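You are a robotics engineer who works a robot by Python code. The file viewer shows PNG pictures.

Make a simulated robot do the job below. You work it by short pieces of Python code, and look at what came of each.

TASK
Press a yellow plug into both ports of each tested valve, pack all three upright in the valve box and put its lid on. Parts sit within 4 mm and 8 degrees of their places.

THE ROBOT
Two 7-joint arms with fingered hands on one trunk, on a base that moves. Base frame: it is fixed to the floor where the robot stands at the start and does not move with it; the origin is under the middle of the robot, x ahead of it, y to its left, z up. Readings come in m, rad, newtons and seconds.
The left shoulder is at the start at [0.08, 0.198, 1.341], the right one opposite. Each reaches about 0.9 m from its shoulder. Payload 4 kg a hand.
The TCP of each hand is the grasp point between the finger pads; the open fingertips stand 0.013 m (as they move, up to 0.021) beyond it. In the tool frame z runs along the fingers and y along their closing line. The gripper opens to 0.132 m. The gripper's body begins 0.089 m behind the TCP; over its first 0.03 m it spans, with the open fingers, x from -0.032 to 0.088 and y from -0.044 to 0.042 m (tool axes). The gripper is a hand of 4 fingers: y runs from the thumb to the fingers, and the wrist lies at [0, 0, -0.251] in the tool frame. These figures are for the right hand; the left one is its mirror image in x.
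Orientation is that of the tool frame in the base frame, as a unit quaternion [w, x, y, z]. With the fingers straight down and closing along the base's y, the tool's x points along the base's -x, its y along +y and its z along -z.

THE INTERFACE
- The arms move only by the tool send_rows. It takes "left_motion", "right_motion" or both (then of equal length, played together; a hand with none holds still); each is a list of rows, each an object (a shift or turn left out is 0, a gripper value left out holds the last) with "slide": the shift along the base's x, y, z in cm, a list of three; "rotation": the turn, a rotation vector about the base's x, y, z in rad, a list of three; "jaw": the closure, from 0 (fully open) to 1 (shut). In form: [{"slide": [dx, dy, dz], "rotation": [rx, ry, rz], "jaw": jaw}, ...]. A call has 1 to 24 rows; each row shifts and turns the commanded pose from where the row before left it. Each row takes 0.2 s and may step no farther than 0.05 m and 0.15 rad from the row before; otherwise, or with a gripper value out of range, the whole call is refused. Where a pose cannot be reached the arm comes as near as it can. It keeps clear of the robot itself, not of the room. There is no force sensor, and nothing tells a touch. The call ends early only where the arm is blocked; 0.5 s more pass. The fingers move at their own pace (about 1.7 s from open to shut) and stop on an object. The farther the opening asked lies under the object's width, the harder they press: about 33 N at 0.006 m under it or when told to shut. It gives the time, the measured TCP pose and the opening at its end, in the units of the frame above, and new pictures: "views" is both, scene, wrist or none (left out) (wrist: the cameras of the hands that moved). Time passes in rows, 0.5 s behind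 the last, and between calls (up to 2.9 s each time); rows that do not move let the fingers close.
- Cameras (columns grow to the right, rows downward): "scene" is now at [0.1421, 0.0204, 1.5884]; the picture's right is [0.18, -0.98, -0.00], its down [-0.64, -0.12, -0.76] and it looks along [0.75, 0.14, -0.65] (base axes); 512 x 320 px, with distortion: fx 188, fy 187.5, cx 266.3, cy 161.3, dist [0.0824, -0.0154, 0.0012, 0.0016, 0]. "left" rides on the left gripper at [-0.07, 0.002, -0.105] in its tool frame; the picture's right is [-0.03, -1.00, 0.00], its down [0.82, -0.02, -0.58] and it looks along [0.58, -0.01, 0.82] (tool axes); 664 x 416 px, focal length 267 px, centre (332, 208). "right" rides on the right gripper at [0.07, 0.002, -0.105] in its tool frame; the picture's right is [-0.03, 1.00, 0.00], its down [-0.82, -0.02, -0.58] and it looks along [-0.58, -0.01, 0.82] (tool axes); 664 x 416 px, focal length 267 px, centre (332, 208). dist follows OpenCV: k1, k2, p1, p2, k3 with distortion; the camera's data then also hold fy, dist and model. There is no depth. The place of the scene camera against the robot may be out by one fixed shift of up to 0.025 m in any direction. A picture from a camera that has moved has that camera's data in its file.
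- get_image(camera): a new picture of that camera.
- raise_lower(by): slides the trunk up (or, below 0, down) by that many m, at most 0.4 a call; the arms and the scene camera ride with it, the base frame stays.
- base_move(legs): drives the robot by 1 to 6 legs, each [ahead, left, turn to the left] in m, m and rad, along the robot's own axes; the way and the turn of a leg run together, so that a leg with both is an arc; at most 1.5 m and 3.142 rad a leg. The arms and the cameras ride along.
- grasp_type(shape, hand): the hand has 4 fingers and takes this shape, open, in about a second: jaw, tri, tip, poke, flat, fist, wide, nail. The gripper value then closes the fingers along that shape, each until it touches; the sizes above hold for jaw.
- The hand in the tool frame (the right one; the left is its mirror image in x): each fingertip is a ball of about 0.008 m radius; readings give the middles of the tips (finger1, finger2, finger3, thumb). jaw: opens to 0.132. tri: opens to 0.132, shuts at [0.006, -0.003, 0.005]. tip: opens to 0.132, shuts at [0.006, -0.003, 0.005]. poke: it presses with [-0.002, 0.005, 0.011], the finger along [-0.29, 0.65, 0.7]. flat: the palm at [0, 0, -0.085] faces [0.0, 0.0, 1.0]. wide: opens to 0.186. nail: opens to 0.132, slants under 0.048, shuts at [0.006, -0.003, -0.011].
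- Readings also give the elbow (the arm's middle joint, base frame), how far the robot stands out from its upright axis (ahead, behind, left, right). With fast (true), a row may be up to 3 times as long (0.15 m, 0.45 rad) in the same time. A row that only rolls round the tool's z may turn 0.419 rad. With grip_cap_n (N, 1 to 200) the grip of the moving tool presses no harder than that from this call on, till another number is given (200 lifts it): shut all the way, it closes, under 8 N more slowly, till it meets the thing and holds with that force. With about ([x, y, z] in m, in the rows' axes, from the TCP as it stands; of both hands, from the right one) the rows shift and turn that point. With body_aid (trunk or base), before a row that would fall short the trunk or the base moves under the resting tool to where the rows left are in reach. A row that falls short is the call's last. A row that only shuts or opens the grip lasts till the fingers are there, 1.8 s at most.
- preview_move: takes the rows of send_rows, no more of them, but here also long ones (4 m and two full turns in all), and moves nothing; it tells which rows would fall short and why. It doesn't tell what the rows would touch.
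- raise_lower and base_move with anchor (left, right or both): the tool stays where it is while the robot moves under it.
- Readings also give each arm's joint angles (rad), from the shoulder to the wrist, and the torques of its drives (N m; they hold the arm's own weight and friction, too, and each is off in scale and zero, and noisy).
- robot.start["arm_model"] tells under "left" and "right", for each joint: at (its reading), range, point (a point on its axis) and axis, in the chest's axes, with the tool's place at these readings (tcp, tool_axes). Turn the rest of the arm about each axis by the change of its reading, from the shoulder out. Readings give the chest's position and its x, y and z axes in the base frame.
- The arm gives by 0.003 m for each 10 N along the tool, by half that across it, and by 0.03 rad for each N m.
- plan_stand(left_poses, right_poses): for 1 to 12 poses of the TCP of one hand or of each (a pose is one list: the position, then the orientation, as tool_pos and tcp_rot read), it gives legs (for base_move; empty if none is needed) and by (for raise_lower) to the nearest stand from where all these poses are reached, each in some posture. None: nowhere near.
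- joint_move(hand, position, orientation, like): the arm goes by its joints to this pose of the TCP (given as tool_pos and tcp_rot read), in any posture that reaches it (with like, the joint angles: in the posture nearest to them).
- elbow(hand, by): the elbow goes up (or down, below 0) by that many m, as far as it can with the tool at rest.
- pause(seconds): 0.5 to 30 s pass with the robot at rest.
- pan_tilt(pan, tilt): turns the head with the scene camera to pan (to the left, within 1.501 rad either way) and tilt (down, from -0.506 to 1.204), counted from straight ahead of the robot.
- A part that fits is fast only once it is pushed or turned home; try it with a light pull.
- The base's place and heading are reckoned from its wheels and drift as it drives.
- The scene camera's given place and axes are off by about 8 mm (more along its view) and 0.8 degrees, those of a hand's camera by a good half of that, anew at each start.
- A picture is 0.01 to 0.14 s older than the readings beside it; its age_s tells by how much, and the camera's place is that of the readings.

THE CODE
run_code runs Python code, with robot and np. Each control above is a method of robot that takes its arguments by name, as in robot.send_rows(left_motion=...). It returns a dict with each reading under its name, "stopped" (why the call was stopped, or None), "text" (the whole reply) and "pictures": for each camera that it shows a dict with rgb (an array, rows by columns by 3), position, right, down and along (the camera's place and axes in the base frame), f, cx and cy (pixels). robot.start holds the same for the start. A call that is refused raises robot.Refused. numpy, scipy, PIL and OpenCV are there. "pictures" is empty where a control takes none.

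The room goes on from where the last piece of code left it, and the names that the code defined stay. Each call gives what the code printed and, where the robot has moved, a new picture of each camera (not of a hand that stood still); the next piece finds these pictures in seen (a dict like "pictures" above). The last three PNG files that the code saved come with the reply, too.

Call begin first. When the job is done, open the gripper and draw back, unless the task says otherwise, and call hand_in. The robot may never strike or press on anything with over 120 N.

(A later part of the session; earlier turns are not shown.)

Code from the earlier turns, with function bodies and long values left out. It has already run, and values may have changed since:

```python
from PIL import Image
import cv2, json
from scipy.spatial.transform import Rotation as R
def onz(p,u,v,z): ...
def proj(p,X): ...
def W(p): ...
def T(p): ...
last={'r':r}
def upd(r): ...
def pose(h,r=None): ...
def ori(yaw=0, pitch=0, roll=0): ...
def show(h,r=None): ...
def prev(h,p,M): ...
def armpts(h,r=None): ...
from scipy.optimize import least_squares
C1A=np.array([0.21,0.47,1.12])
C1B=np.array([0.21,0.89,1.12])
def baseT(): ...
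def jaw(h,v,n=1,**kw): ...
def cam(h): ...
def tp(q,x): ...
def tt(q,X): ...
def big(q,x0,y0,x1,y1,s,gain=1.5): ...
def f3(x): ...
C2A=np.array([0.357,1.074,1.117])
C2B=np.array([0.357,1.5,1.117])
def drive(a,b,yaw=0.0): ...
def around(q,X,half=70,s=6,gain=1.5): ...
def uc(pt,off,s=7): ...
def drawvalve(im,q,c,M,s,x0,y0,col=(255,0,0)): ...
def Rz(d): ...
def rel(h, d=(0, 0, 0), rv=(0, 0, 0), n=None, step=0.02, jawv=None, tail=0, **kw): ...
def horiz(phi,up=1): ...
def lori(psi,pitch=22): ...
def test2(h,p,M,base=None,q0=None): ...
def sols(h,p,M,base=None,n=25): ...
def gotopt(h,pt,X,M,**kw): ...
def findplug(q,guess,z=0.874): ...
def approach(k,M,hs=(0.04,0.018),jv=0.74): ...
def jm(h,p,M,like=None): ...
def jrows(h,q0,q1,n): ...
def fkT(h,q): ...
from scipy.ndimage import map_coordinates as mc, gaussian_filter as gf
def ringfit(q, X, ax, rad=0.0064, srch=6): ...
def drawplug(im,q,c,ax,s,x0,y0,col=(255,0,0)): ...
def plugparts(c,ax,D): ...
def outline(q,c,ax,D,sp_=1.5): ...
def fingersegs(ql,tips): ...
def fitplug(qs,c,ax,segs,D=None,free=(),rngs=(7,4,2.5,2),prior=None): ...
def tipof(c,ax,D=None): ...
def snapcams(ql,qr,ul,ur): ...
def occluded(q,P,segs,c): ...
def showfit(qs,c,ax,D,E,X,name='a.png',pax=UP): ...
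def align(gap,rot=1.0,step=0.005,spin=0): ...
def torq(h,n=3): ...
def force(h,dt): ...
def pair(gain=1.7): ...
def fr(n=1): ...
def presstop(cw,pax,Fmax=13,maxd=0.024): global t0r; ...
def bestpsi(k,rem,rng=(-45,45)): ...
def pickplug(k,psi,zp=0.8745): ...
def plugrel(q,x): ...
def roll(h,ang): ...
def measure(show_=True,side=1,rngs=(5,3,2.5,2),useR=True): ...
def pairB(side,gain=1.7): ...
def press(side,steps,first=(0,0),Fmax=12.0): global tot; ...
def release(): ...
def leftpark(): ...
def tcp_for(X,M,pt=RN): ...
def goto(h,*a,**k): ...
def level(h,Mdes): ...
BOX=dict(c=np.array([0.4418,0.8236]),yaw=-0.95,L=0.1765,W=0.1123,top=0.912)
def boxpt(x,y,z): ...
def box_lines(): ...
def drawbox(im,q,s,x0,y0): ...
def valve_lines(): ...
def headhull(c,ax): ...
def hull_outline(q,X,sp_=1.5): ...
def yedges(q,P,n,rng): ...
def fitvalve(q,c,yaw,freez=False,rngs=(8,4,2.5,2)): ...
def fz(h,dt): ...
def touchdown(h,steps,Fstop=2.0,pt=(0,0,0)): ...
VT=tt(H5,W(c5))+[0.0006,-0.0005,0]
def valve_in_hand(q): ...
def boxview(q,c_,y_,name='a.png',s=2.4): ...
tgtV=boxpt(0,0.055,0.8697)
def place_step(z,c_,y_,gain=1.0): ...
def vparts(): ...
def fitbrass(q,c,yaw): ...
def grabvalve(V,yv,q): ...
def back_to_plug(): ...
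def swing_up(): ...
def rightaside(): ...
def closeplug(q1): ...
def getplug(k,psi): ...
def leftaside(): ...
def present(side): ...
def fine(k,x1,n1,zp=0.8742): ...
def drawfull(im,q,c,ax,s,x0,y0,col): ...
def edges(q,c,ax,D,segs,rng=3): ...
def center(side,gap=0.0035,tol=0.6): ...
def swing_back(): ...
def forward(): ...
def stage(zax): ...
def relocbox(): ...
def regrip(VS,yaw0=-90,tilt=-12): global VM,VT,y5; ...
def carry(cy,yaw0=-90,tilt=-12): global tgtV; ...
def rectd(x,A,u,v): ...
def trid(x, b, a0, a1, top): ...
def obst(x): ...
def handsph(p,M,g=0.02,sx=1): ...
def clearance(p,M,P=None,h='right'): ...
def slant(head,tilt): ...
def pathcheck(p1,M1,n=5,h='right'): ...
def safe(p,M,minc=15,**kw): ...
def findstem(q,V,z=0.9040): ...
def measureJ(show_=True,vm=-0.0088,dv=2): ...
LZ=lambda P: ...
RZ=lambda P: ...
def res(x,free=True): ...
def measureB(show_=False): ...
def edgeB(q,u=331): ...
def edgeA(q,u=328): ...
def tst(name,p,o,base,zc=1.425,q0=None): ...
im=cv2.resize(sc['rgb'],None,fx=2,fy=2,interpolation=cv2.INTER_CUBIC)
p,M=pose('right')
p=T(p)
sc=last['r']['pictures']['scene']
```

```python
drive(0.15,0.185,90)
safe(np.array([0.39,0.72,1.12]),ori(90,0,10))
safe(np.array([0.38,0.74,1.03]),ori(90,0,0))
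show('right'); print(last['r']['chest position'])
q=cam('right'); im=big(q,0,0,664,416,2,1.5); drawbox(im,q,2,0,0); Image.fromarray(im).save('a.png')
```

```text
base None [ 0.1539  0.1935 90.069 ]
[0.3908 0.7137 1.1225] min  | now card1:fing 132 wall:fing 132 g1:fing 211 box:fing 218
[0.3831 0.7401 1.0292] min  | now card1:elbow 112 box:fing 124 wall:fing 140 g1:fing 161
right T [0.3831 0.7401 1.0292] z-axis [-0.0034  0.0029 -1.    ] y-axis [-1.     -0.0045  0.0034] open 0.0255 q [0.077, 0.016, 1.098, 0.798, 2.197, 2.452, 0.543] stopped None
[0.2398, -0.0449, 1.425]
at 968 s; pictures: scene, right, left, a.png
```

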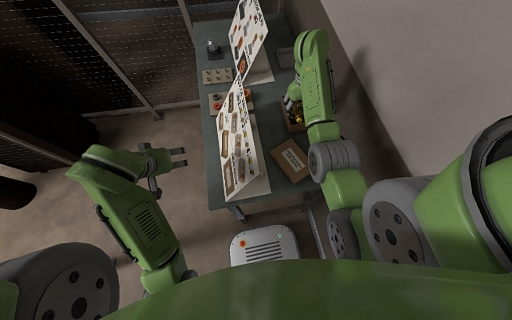

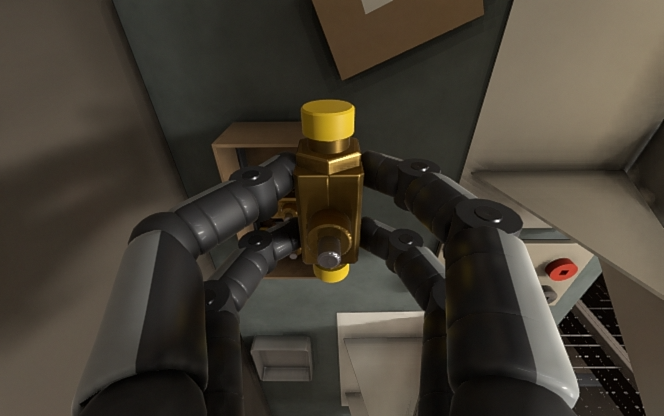

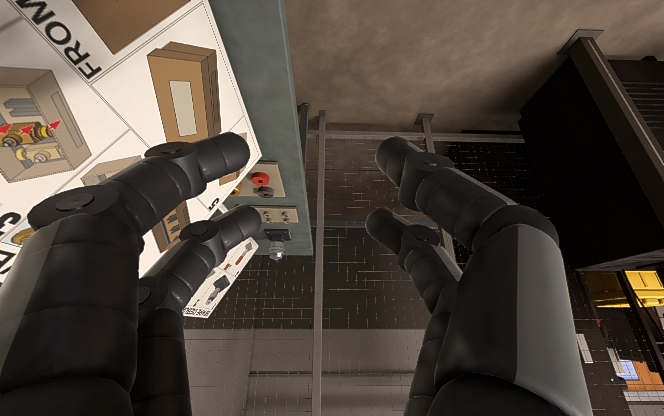

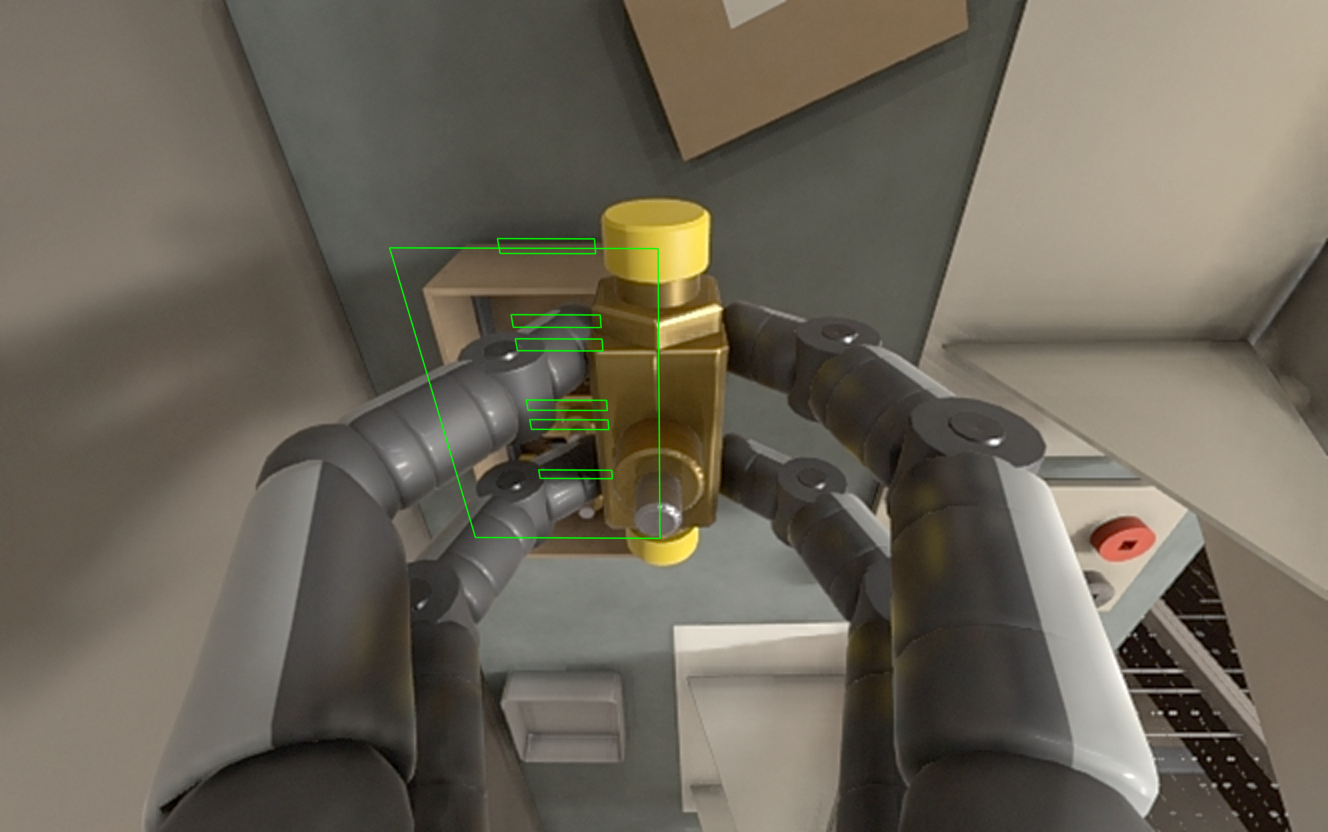

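```python
for n,u,z in [('box near +a corner',(424,288),0.912),('box bottom corner',(471,245),0.85),('lid corner',(686,160),0.872),('lid corner2',(968,30),0.872),('plate edge1',(1026,0),0.853),('plate edge2',(905,430),0.853),('gusset tip',(947,345),0.853),('table back1',(225,0),0.85),('table back2',(370,392),0.85),('card2 plate',(674,626),0.853)]:
    print(n,T(onz(q,(u[0]+0.5)/2-0.5,(u[1]+0.5)/2-0.5,z)).round(4))
print(boxpt(BOX['W']/2,-BOX['L']/2,0.912))
safe(np.array([0.43,0.80,1.03]),ori(90,0,0))
q2=cam('right')
safe(np.array([0.33,0.86,1.02]),ori(90,0,0))
q3=cam('right')
Image.fromarray(np.vstack([big(q_,0,0,664,300,2,1.5) for q_ in (q2,q3)])).save('a.png')
```

```text
box near +a corner [0.4874 0.7544 0.912 ]
box bottom corner [0.4856 0.7552 0.85  ]
lid corner [0.3721 0.7116 0.872 ]
lid corner2 [0.2605 0.6658 0.872 ]
plate edge1 [0.2311 0.656  0.853 ]
plate edge2 [0.2269 0.8786 0.853 ]
gusset tip [0.2175 0.8164 0.853 ]
table back1 [0.5666 0.6509 0.85  ]
table back2 [0.5706 0.8472 0.85  ]
card2 plate [0.379 1.095 0.853]
[0.4971 0.7365 0.912 ]
[0.4271 0.8012 1.0328] min wall:fing 93 box:fing 125 card1:elbow 144 table:fing 187 | now wall:fing 96 box:fing 128 card1:elbow 142 table:fing 190
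[0.3293 0.8618 1.016 ] min card1:fing 73 g1:fing 110 box:fing 117 cup:fing 150 | now card1:fing 72 g1:fing 109 box:fing 113 cup:fing 146
at 970 s; pictures: scene, right, a.png
```

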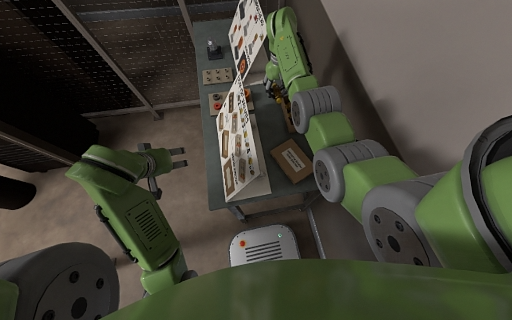

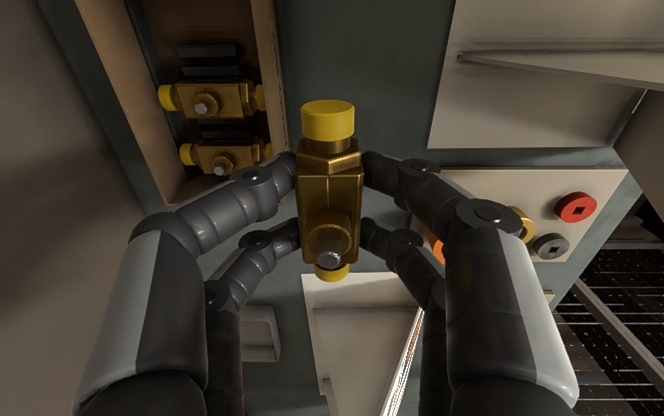

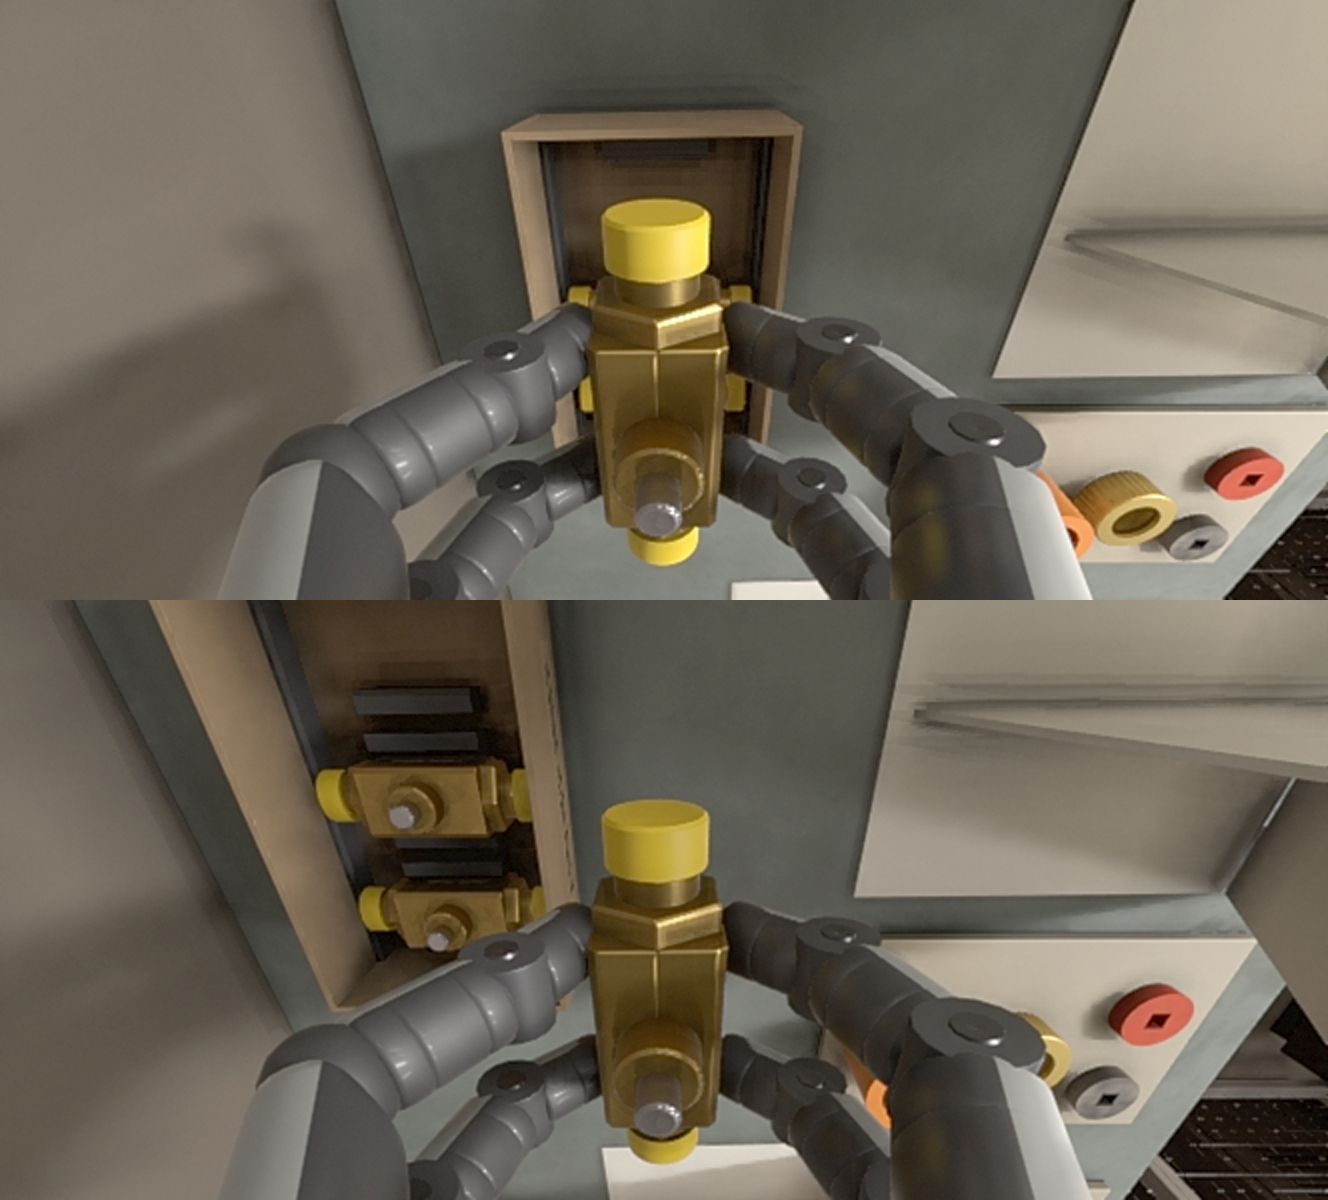

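```python
OFF=np.array([-0.010,0.018,0])
_obst0=obst
LID={'c':np.array([0.3525,0.603]),'yaw':23.0,'L':0.185,'W':0.121,'top':0.872,'on':True}
def obst(x):
    d=_obst0(x-OFF)
    if LID['on']:
        y=R.from_euler('z',-LID['yaw'],degrees=True).apply(x-np.r_[LID['c'],0.861])
        d['lid']=np.linalg.norm(np.maximum(np.abs(y)-[LID['W']/2,LID['L']/2,0.012],0))
    return d
C1A=C1A+OFF; C1B=C1B+OFF; C2A=C2A+OFF; C2B=C2B+OFF
BOX['c']=BOX['c']+OFF[:2]
safe(np.array([0.42,0.72,1.02]),ori(60,0,0))
safe(np.array([0.45,0.675,0.98]),ori(0,0,0)); show('right'); print(last['r']['stands out'],baseT())
```

```text
[0.419  0.7226 1.0211] min wall:fing 90 box:fing 115 card1:elbow 132 lid:fing 155 | now wall:fing 91 box:fing 116 card1:elbow 131 lid:fing 156
[0.452  0.672  0.9792] min wall:wrist 68 box:fing 87 lid:fing 117 table:fing 137 | now wall:wrist 66 box:fing 87 lid:fing 117 table:fing 136
right T [0.452  0.672  0.9792] z-axis [ 0.0028 -0.0007 -1.    ] y-axis [-0.0031  1.     -0.0007] open 0.0255 q [0.255, -0.091, 0.757, 1.281, 2.128, 2.536, 1.873] stopped None
[0.54, 0.275, 0.291, 0.356] [ 0.1538  0.1931 90.069 ]
at 974 s; pictures: scene, right
```

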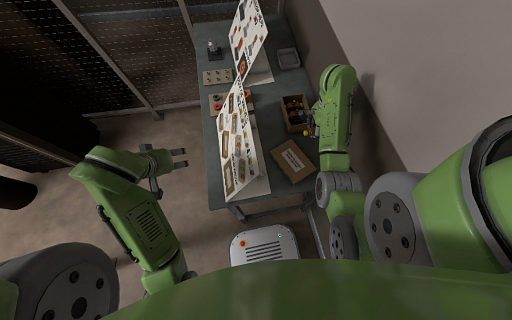

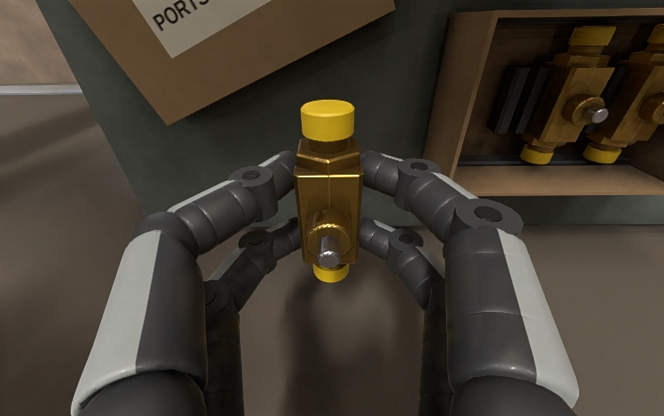

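```python
q=cam('right')
print([T(onz(q,*u,z)).round(4) for u,z in [((167,124),0.872),((394,10),0.872),((494,12),0.912),((449,194),0.912)]])
zax=0.0048
safe(np.array([0.465,0.672,0.92]),ori(0,0),minc=10,step=0.02)
rv,p=level('right',ori(0,0)); rel('right',np.array([0.465,0.672,0.8667+zax+0.007])-p,rv,step=0.01,tail=1)
pp,MM=pose('right'); print(clearance(T(pp),MM,armpts('right')),last['r']['stands out'])
ok=touchdown('right',[0.003,0.002,0.0015,0.0015,0.0015,0.0015,0.0015],2.5); print(ok)
```

```text
[array([0.444 , 0.5397, 0.872 ]), array([0.3741, 0.7111, 0.872 ]), array([0.3766, 0.7553, 0.912 ]), array([0.4868, 0.7581, 0.912 ])]
[0.4657 0.6728 0.9214] min box:fing 44 wall:wrist 53 lid:fing 66 table:fing 77 | now box:fing 44 wall:wrist 52 lid:fing 67 table:fing 78
box:fing 27 table:fing 33 lid:fing 35 wall:wrist 53 [0.542, 0.275, 0.291, 0.375]
0.003 -0.11 [-0.2 -0.4  0.4] [0.4638 0.6714 0.8746]
0.005 0.04 [ 0.   0.1 -0.1] [0.4639 0.6723 0.8731]
0.0065 2.83 [0.5 0.8 1.8] [0.4637 0.6728 0.8736]
True
at 983 s; pictures: scene, right
```

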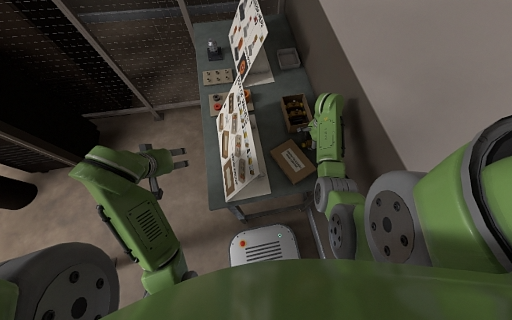

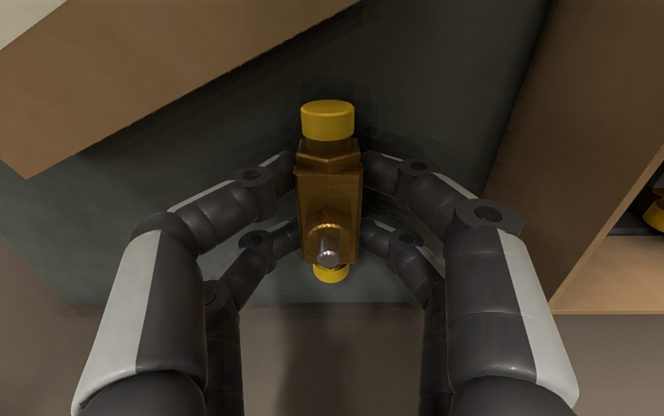

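```python
jaw('right',0.62,4); VS=T(tp(cam('right'),[0,0,zax])); VS[2]=0.8667; print(VS)
rel('right',[0,0,0.07],step=0.015)
safe(np.array([0.44,0.72,1.0]),ori(45,0,0),jaw=0.3)
est=[]; qs=[]
for p,o in [([0.432,0.86,0.985],(90,0,5)),([0.432,0.82,0.975],(90,0,10)),([0.425,0.85,0.99],(45,0,5)),([0.425,0.86,0.99],(135,0,5))]:
    safe(np.array(p),ori(*o)); q=cam('right'); qs.append(q)
    for cy in (0,0.055):
        g=boxpt(0,cy,0.8707)
        c_,y_,hl,e=fitvalve(q,g,-1.0,rngs=(10,6,4,2.5,2)); print('  ',cy,c_,round(y_,2),round(hl,4),round(e,2)); est.append(np.r_[cy,c_,y_])
o=[]
for q in qs[:2]:
    im=big(q,132,0,532,330,2,1.9); drawbox(im,q,2,132,0); o.append(im)
Image.fromarray(np.hstack(o)).save('a.png')
```

```text
[0.4635 0.6727 0.8667]
[0.4408 0.7174 1.    ] min box:fing 59 wall:wrist 60 lid:fing 97 table:fing 111 | now wall:fing 72 box:fing 95 card1:elbow 133 lid:fing 138
[0.433  0.8635 0.9842] min wall:fing 72 box:fing 92 card1:elbow 133 lid:fing 139 | now box:fing 77 wall:fing 80 table:fing 139 card1:elbow 154
   0 [0.4293 0.8429 0.8707] -0.86 0.0431 0.24
   0.055 [0.4305 0.8962 0.8707] -0.5 0.0421 0.27
[0.4336 0.8173 0.9747] min box:fing 67 wall:fing 81 card1:elbow 128 table:fing 129 | now box:fing 66 wall:fing 79 card1:elbow 127 table:fing 128
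   0 [0.4299 0.8487 0.8707] -6.47 0.0447 0.45
   0.055 [0.4303 0.8986 0.8707] -0.64 0.0436 0.21
[0.4222 0.8495 0.9896] min box:fing 69 wall:fing 79 card1:elbow 130 table:fing 131 | now box:fing 82 wall:fing 91 card1:elbow 142 table:fing 144
   0 [0.4327 0.8422 0.8707] -0.69 0.042 0.16
   0.055 [0.4325 0.8961 0.8707] -0.59 0.0421 0.11
[0.4252 0.8605 0.9904] min wall:cam 70 box:fing 82 table:fing 144 card1:elbow 156 | now wall:cam 69 box:fing 82 table:fing 144 card1:elbow 154
   0 [0.4271 0.8432 0.8707] -0.81 0.0451 0.25
   0.055 [0.4305 0.8966 0.8707] -0.65 0.0417 0.13
at 997 s; pictures: scene, right, a.png
```

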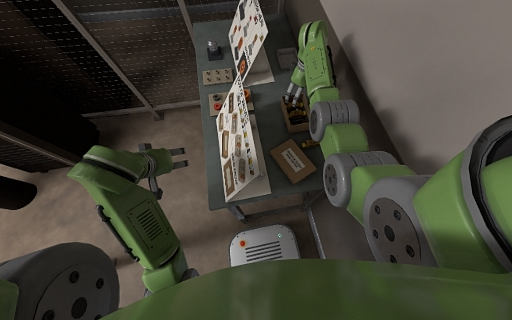

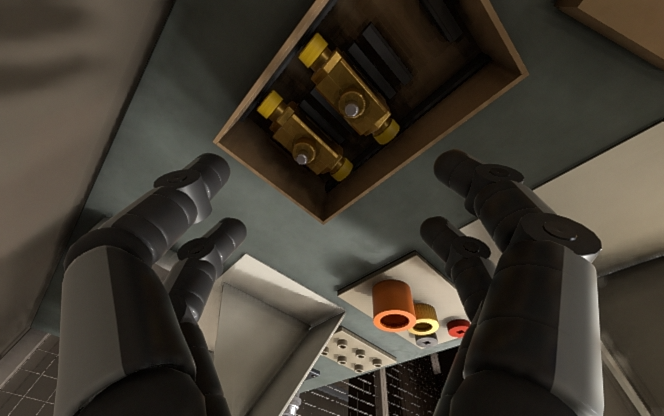

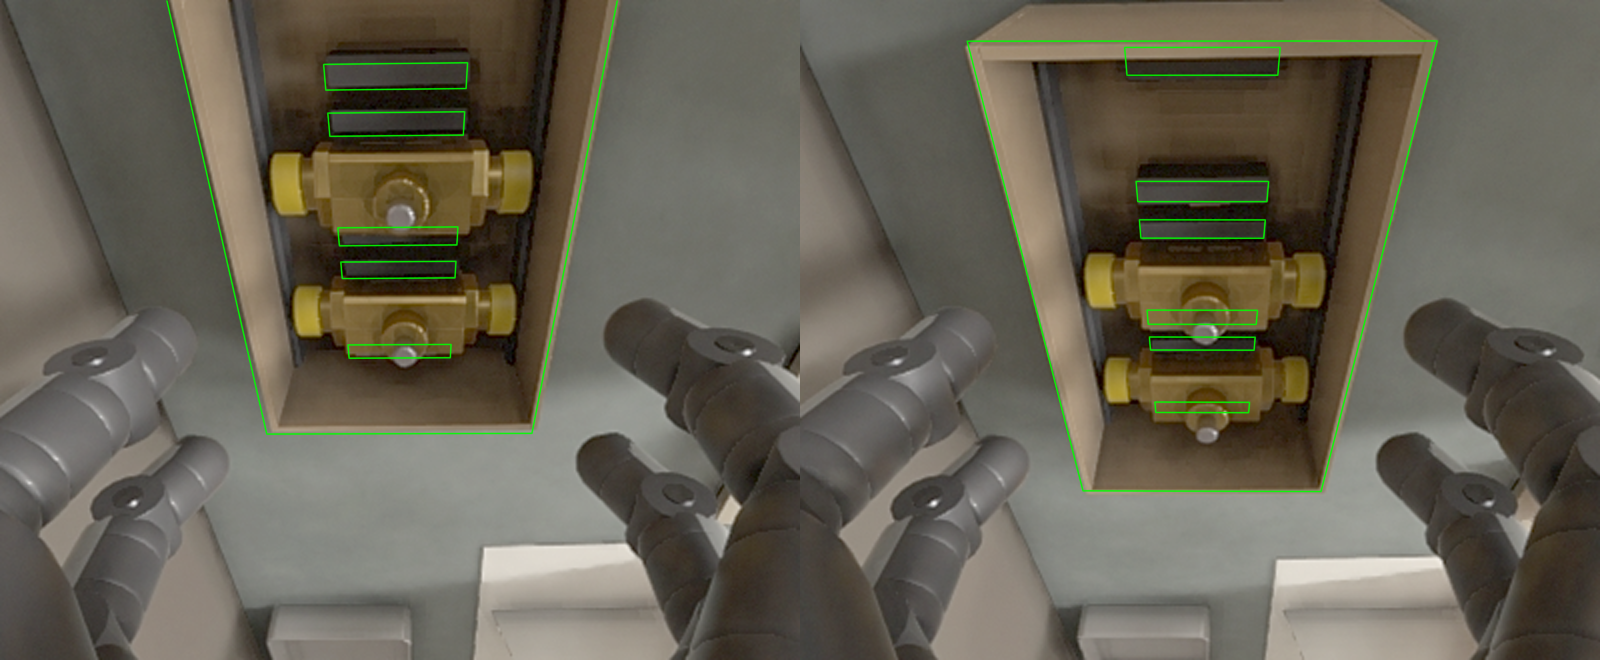

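```python
def cardb(q):
    rgb=q['rgb'].astype(float)+2; return gf((rgb[...,0]-rgb[...,2]*1.0),0.5)
def lineedges(q,A,B,inward,rng=4,n=30,thr=8,img=None,mask=None):
    # edge points along 3D segment A-B (world); 'inward' a world point on the cardboard side
    y=cardb(q) if img is None else img; ts=np.arange(-rng-1,rng+1.01,0.1); out=[]
    ua,ub,ui=proj(q,A),proj(q,B),proj(q,inward); t=(ub-ua)/np.linalg.norm(ub-ua); nn=np.array([-t[1],t[0]])
    if nn@(ui-ua)>0: nn=-nn
    for s_ in np.linspace(0.04,0.96,n):
        X=A*(1-s_)+B*s_
        if (X-q['position'])@q['along']<0.02: continue
        p=proj(q,X)
        if not(6<p[0]<657 and 6<p[1]<409): continue
        if mask is not None and mask[int(p[1]),int(p[0])]: continue
        Q=p+np.outer(ts,nn); v=mc(y,[Q[:,1],Q[:,0]],order=1); dv=v[:-20]-v[20:]; k=np.argmax(dv)
        if 0<k<len(dv)-1 and dv[k]>thr:
            w=np.clip(dv-0.6*dv[k],0,None)*(np.abs(np.arange(len(dv))-k)<16); out.append(p+nn*(w@ts[10:-10])/w.sum())
    return np.array(out).reshape(-1,2)
def linedist(q,A,B,P):
    ua,ub=proj(q,A),proj(q,B); t=(ub-ua)/np.linalg.norm(ub-ua); return (P-ua)@np.array([-t[1],t[0]])
def rectc(x,z):
    # x: a,b,yaw(deg),W,L ; corners in world
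    Rr=R.from_euler('z',x[2],degrees=True)
    return [W(np.r_[x[:2],z]+Rr.apply([sx*x[3]/2,sy*x[4]/2,0])) for sx,sy in [(-1,-1),(1,-1),(1,1),(-1,1)]]
def siledges(q,x,z1,z0):
    # silhouette edges of a block: top edge if the side faces away from the camera, else the bottom edge
    Ct,Cb=rectc(x,z1),rectc(x,z0); cen=W(np.r_[x[:2],z1]); o=[]
    for i in range(4):
        m=(Ct[i]+Ct[(i+1)%4])/2; nrm=(m-cen)/np.linalg.norm(m-cen); vis=(q['position']-m)@nrm>0
        C=Cb if vis else Ct; o.append((C[i],C[(i+1)%4],vis))
    return o
def fitblock(qs,x0,z1,z0,free=(0,1,2),rngs=(6,3,2),usebottom=True,freez=False,verbose=False):
    x=np.array(x0,float); free=list(free); sc=np.array([1,1,500,1,1.])
    for rng in rngs:
        E=[]
        for q in qs:
            y=cardb(q)
            E.append([(lineedges(q,A,B,W(np.r_[x[:2],z0 if vis else z1]),rng,img=y) if (usebottom or not vis) else np.zeros((0,2))) for A,B,vis in siledges(q,x,z1,z0)])
        def un(v):
            xx=x.copy(); xx[free]+=v[:len(free)]*sc[free]; return xx,z1+(v[-1] if freez else 0)
        def f(v):
            xx,zz=un(v); return np.concatenate([linedist(q,A,B,e) for q,Eq in zip(qs,E) for (A,B,vis),e in zip(siledges(q,xx,zz,z0),Eq)]+[v*20])
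        s=least_squares(f,np.zeros(len(free)+freez),loss='soft_l1',f_scale=0.4,x_scale=0.001); x,z1=un(s.x)
    if verbose: print([[len(e) for e in Eq] for Eq in E])
    return x,z1,np.median(np.abs(s.fun))
xb=np.r_[BOX['c'],BOX['yaw'],BOX['W'],BOX['L']]
for q in qs: print(fitblock([q],xb,0.912,0.85,verbose=True))
print(fitblock(qs,xb,0.912,0.85,free=(0,1,2,3,4),verbose=True))
print(fitblock(qs,xb,0.912,0.85,free=(0,1,2,3,4),freez=True))
```

```text
[[0, 25, 30, 24]]
(array([ 0.4311,  0.8424, -0.3755,  0.1123,  0.1765]), 0.912, np.float64(0.07056464887041858))
[[0, 30, 30, 30]]
(array([ 0.4317,  0.846 , -0.2415,  0.1123,  0.1765]), 0.912, np.float64(0.633972892808288))
[[21, 28, 28, 24]]
(array([ 0.4333,  0.8411, -0.2358,  0.1123,  0.1765]), 0.912, np.float64(0.7795380666052287))
[[12, 19, 30, 30]]
(array([ 0.4307,  0.8426, -0.2764,  0.1123,  0.1765]), 0.912, np.float64(0.051868957220357434))
[[0, 24, 30, 24], [0, 29, 7, 30], [21, 3, 28, 6], [0, 19, 30, 30]]
(array([ 0.4311,  0.8418, -0.2262,  0.1124,  0.1781]), 0.912, np.float64(0.23419189205032753))
(array([ 0.4317,  0.8404, -0.1884,  0.1097,  0.1733]), np.float64(0.9169459681643615), np.float64(0.1994970470145892))
at 997 s; pictures: none, as the robot has not moved
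```

```python
BOX['c']=np.array([0.4315,0.8425]); BOX['yaw']=-0.3
safe(np.array([0.44,0.74,1.0]),ori(90,0,10),jaw=0.72)
regrip(VS,90,16)
pp,MM=pose('right'); print(clearance(T(pp),MM,armpts('right')),last['r']['stands out'])
```

```text
[0.4398 0.7385 0.9984] min wall:fing 73 box:fing 90 card1:elbow 130 lid:fing 136 | now wall:fing 73 box:fing 96 card1:elbow 133 lid:fing 133
[0.4636 0.6704 0.8667] 0.03975513453876474 0.042124910269092805 0.22316672429106532
c1 0.208 c2 0.460
[0.4647 0.6706 0.8667] -0.1115327005105441 0.04225810317215269 0.2511127432652671 [0.4626 0.6686 0.9204]
[0.4642 0.6695 0.8667] -0.11448546959429182 0.04217231608788085 0.2576063553577228 [0.4635 0.6712 0.9025]
off [-0.1959 -0.0098] 0.8983941895223456 0.042402627637976816
0.0024 0.09 [-0.1  0.1  0. ] [0.4633 0.6698 0.8964]
0.0039 0.28 [ 0.1  0.7 -0.4] [0.4653 0.6705 0.8947]
0.0051 1.16 [-0.   1.   0.3] [0.4654 0.6693 0.8932]
0.0061 3.06 [-0.4  0.   3.2] [0.4652 0.6693 0.8931]
[[0.0182, 0.0139, 0.0041], [-0.0185, 0.0065, 0.0032], [-0.0184, -0.0035, 0.0051], [0.0181, -0.0147, 0.0048]]
VT [ 0.0254 -0.0002  0.0304] -0.08181885413607239 0.042833676613089705
valve [0.4635 0.6698 0.8752] yaw -0.3 shift mm [-0.1496 -0.7641 -0.0001] -0.32 half 0.0425 0.2
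box:fing 47 wall:fing 48 lid:fing 51 table:fing 61 [0.528, 0.275, 0.291, 0.376]
at 1015 s; pictures: scene, right, a.png
```

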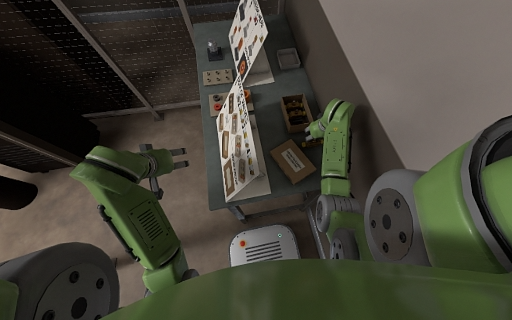

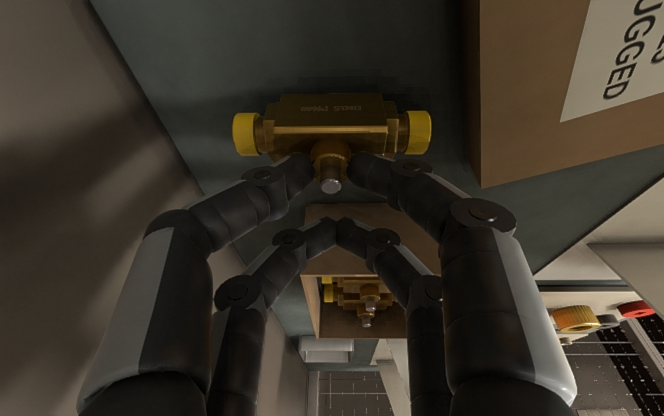

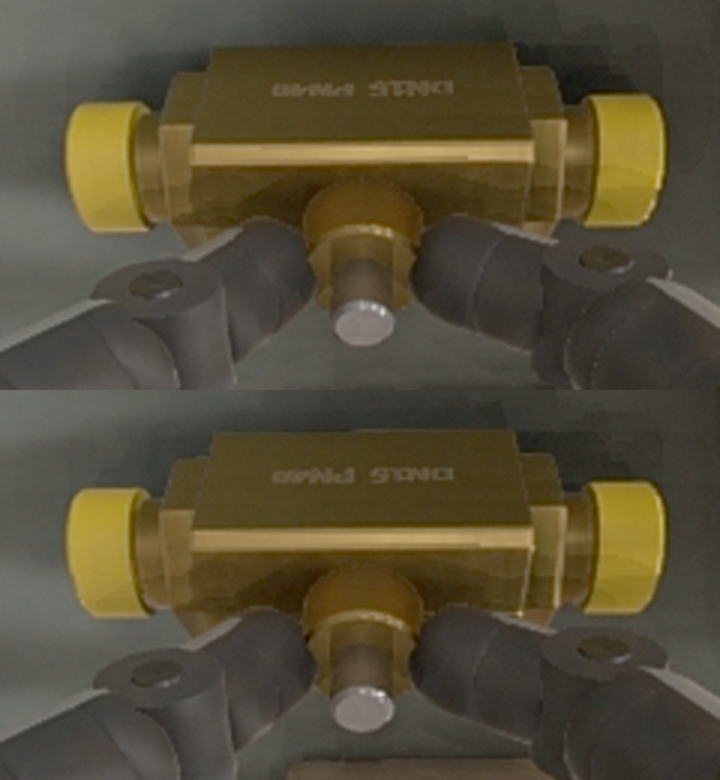

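```python
c_=carry(-0.055,90,16); print(c_,tgtV)
```

```text
c1 0.191 c2 0.324
valve [0.4321 0.7883 0.9483] yaw -0.21 shift mm [ 0.0444 -1.3208 -0.0001] -0.17 half 0.0423 0.18
valve [0.4305 0.7876 0.9324] yaw -0.32 shift mm [ 0.0075 -0.8715 -0.0001] -0.21 half 0.0423 0.16
  to target mm [  0.7258  -0.078  -61.6832] c1 0.189 c2 0.330
valve [0.4297 0.787  0.9053] yaw -0.32 shift mm [-0.0523 -0.7864 -0.0001] -0.32 half 0.0425 0.21
  to target mm [  1.495    0.4781 -34.5657] c1 0.187 c2 0.337
valve [0.432 0.787 0.892] yaw -0.47 shift mm [ 0.044  -1.2474 -0.    ] -0.39 half 0.0423 0.13
  to target mm [ -0.7445   0.4534 -21.269 ] c1 0.187 c2 0.341
[0.432 0.787 0.892] [0.4312 0.7875 0.8707]
at 1022 s; pictures: scene, right, a.png
```

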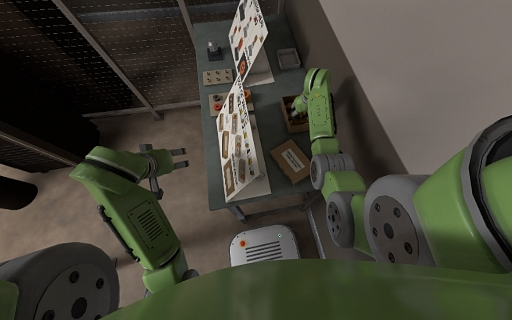

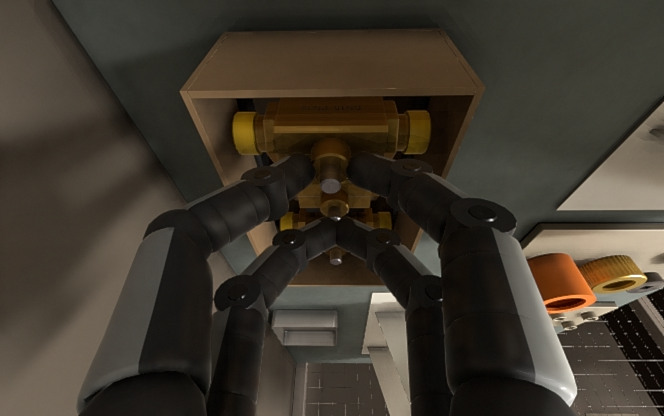

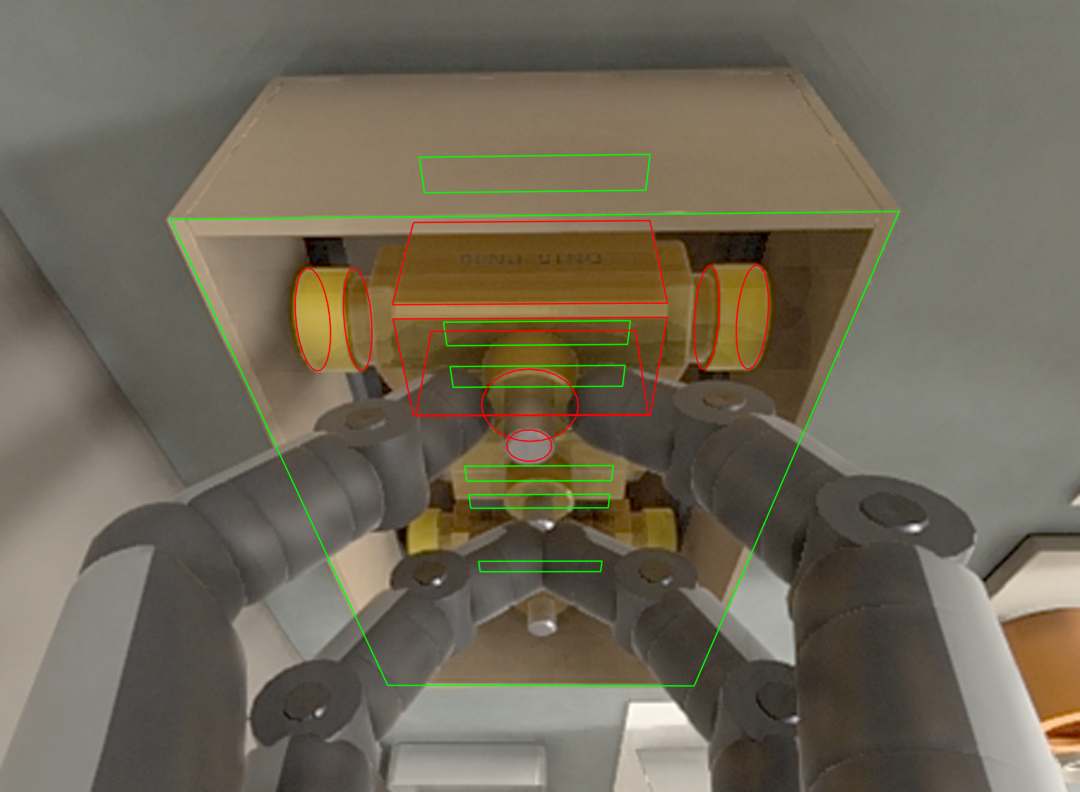

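```python
rel('right',[-0.0005,0.0003,-0.001],tail=1)
ok=touchdown('right',[.005,.005,.004,.003,.002,.0015,.0015,.0015],4.0,VT); print(ok)
q=cam('right'); c_,y_=valve_in_hand(q); boxview(q,c_,y_)
```

```text
0.005 0.13 [ 0.2 -0.4  0.4] [0.4296 0.7886 0.8845]
0.01 0.04 [ 0.2 -0.1  0.1] [0.4312 0.7886 0.8812]
0.014 0.01 [ 0.1 -0.4  0.3] [0.4317 0.7882 0.8748]
0.017 -0.01 [ 0.2 -0.4  0.3] [0.4326 0.7889 0.873 ]
0.019 0.07 [ 0.1 -0.6  0.5] [0.432  0.7897 0.8697]
0.0205 0.55 [ 0.2 -0.5  0.9] [0.4316 0.788  0.8701]
0.022 2.79 [-0.3 -1.7  4.2] [0.4315 0.7881 0.8698]
0.0235 5.88 [ 0.  -0.3  6.1] [0.4315 0.788  0.8696]
True
valve [0.4315 0.788  0.8696] yaw -0.11 shift mm [0. 0. 0.] 0.0 half 0.0418 0.0
at 1038 s; pictures: scene, right, a.png
```

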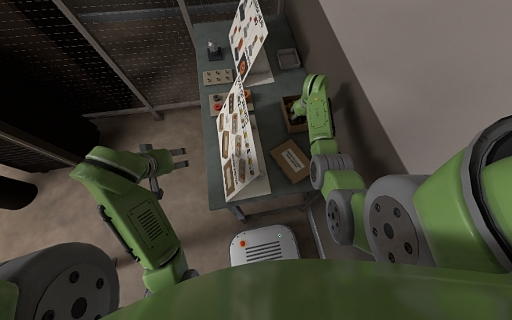

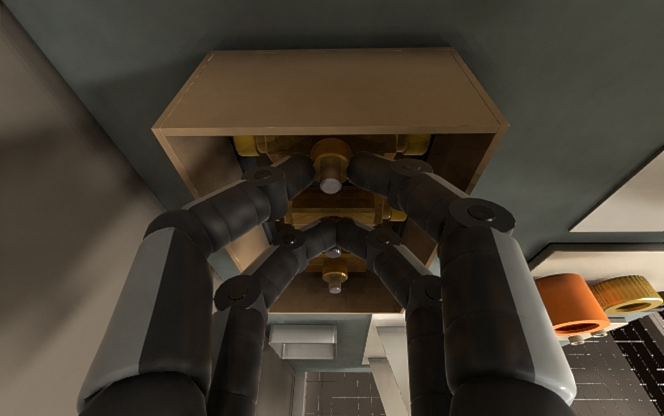

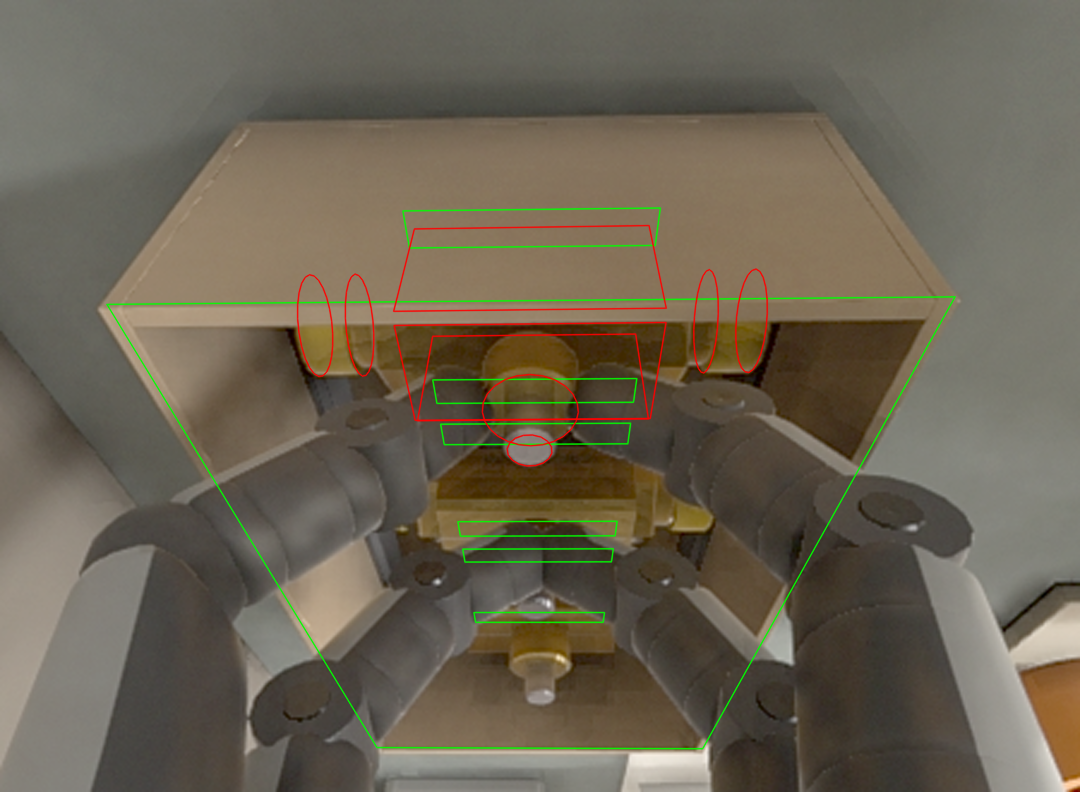

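```python
rel('right',[0,0,0.0012],tail=1); jaw('right',0.82,5)
rel('right',[0,0,0.02],step=0.005); rel('right',[0,0,0.05],step=0.012)
qs=[]
safe(np.array([0.432,0.83,0.975]),ori(90,0,0),jaw=0.2); qs.append(cam('right'))
safe(np.array([0.432,0.875,0.975]),ori(90,0,0)); qs.append(cam('right'))
safe(np.array([0.47,0.845,0.985]),ori(0,0,0)); qs.append(cam('right')); print(last['r']['stands out'])
xb=np.r_[BOX['c'],BOX['yaw'],BOX['W'],BOX['L']]
for q in qs:
    x,_,e=fitblock([q],xb,0.912,0.85); print('box',x[:3],round(e,2))
    for cy in (-0.055,0,0.055):
        c_,y_,hl,e=fitvalve(q,boxpt(0,cy,0.8707),-0.4,rngs=(5,4,2.5,2)); 
        print('  ',cy,(R.from_euler('z',-x[2],degrees=True).apply(c_-np.r_[x[:2],0.8707])*1000).round(1),round(y_-x[2],2),round(hl,4),round(e,2))
Image.fromarray(np.hstack([big(qs[0],182,0,482,280,3,1.9),big(qs[1],182,0,482,280,3,1.9)])).save('a.png')
```

```text
[0.4324 0.8299 0.9757] min box:fing 63 wall:fing 82 table:fing 125 card1:elbow 125 | now box:fing 71 wall:fing 80 table:fing 133 lid:fing 149
[0.4304 0.8749 0.976 ] min box:fing 70 wall:fing 81 table:fing 132 lid:fing 154 | now box:fing 71 wall:fing 83 table:fing 133 card2:palm 179
[0.4722 0.8439 0.9856] min wall:wrist 48 box:fing 80 table:fing 142 lid:fing 172 | now wall:wrist 48 box:fing 80 table:fing 142 lid:fing 173
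[0.731, 0.275, 0.291, 0.381]
box [ 0.4322  0.8414 -0.2122] 0.67
   -0.055 [ -3.4 -55.2  -0. ] -0.58 0.0436 0.09
   0 [-0.6  0.7 -0. ] -0.55 0.0423 0.15
   0.055 [-0.6 54.5 -0. ] -0.48 0.0426 0.43
box [ 0.4309  0.8431 -0.1788] 0.72
   -0.055 [ -1.8 -55.3  -0. ] -2.0 0.0418 0.03
   0 [-1.8 -0.4 -0. ] -0.49 0.0434 0.15
   0.055 [-1.1 53.5 -0. ] -0.33 0.0426 0.1
box [ 0.4329  0.842  -0.2606] 0.21
   -0.055 [ -2.1 -55.1  -0. ] -0.47 0.0418 0.15
   0 [-0.9  0.7 -0. ] -0.43 0.042 0.2
   0.055 [-1.2 54.4 -0. ] -0.37 0.042 0.12
at 1049 s; pictures: scene, right, a.png
```

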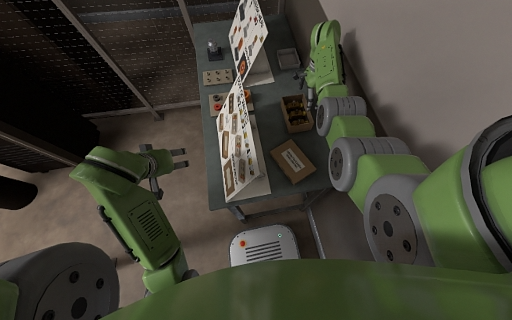

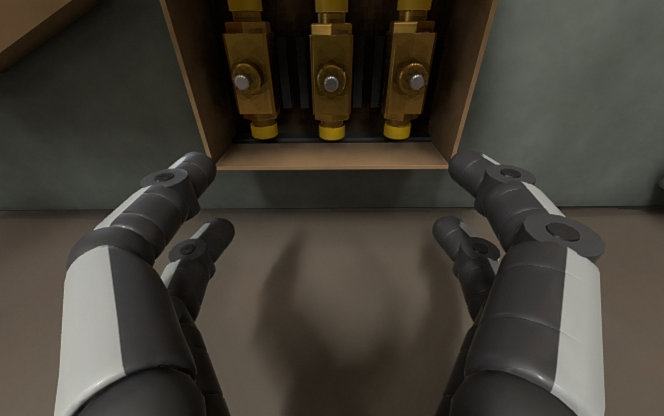

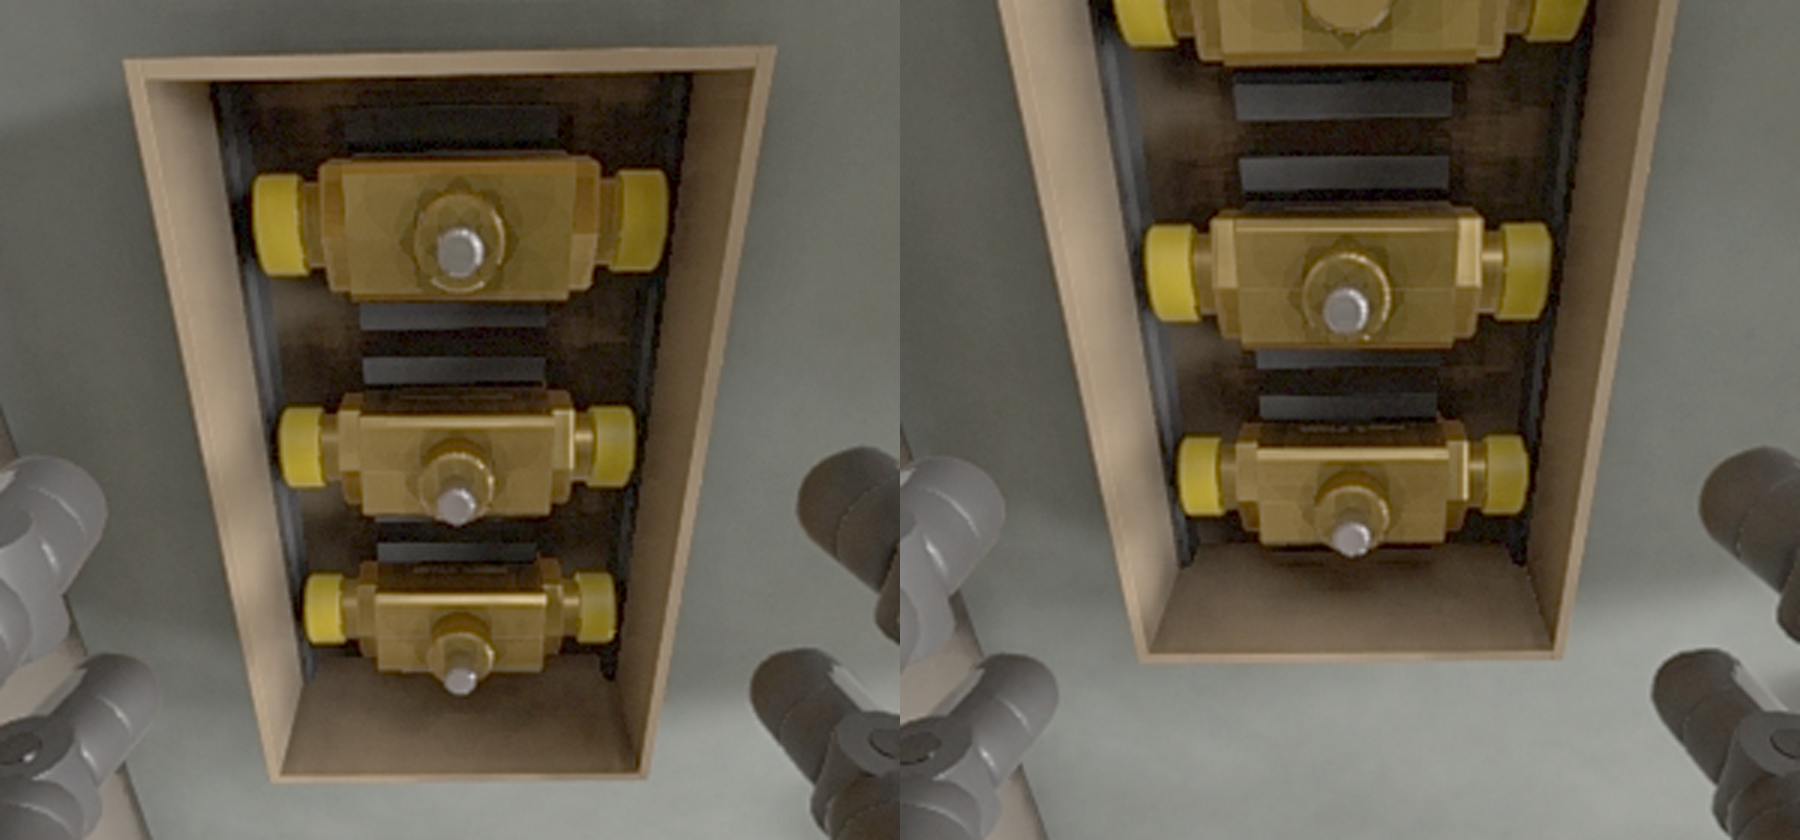

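```python
QBOX=list(qs)
safe(np.array([0.42,0.76,1.02]),ori(60,0,0))
ls=[]
for p,o in [([0.36,0.62,1.03],(113,0,0)),([0.355,0.60,0.98],(113,0,10)),([0.40,0.625,1.0],(23,0,0)),([0.33,0.60,1.0],(170,0,0))]:
    try:
        safe(np.array(p),ori(*o),jaw=0.0); ls.append(cam('right')); show('right')
    except AssertionError as e: print('skip',e)
Image.fromarray(np.vstack([np.hstack([big(q,0,0,664,416,1.3,1.4) for q in (ls+ls)[i:i+2]]) for i in (0,2)])).save('a.png')
```

```text
[0.4198 0.7601 1.0179] min wall:wrist 58 box:fing 87 table:fing 149 card1:elbow 161 | now wall:fing 90 box:fing 113 card1:elbow 129 lid:fing 160
[0.3577 0.6196 1.0327] min  | now card1:fing 103 wall:fing 152 box:fing 163 lid:fing 167
right T [0.3577 0.6196 1.0327] z-axis [-0.002   0.0001 -1.    ] y-axis [-0.9222 -0.3868  0.0018] open 0.1319 q [0.03, -0.559, 1.361, 1.178, 2.066, 2.615, 0.068] stopped None
[0.3545 0.5979 0.9807] min  | now card1:palm 109 lid:fing 109 table:fing 132 box:fing 148
right T [0.3545 0.5979 0.9807] z-axis [ 0.0022  0.1753 -0.9845] y-axis [-0.9197 -0.3861 -0.0708] open 0.1319 q [0.03, -0.656, 0.997, 1.607, 2.358, 2.217, 0.354] stopped None
[0.4019 0.6265 0.9965] min  | now card1:cam 112 wall:wrist 115 box:fing 125 lid:fing 130
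right T [0.4019 0.6265 0.9965] z-axis [-0.0002 -0.0057 -1.    ] y-axis [-0.3903  0.9207 -0.0051] open 0.1319 q [0.154, -0.344, 0.949, 1.389, 2.03, 2.658, 1.477] stopped None
[0.3301 0.6015 1.0027] min card1:palm 83 lid:fing 134 wall:cam 145 box:fing 154 | now card1:palm 83 lid:fing 136 wall:cam 145 box:fing 154
right T [0.3301 0.6015 1.0027] z-axis [-0.0027 -0.008  -1.    ] y-axis [-0.1818 -0.9833  0.0084] open 0.1319 q [-0.049, -0.693, 1.421, 1.129, 2.255, 2.372, -0.66] stopped None
at 1063 s; pictures: scene, right, a.png
```

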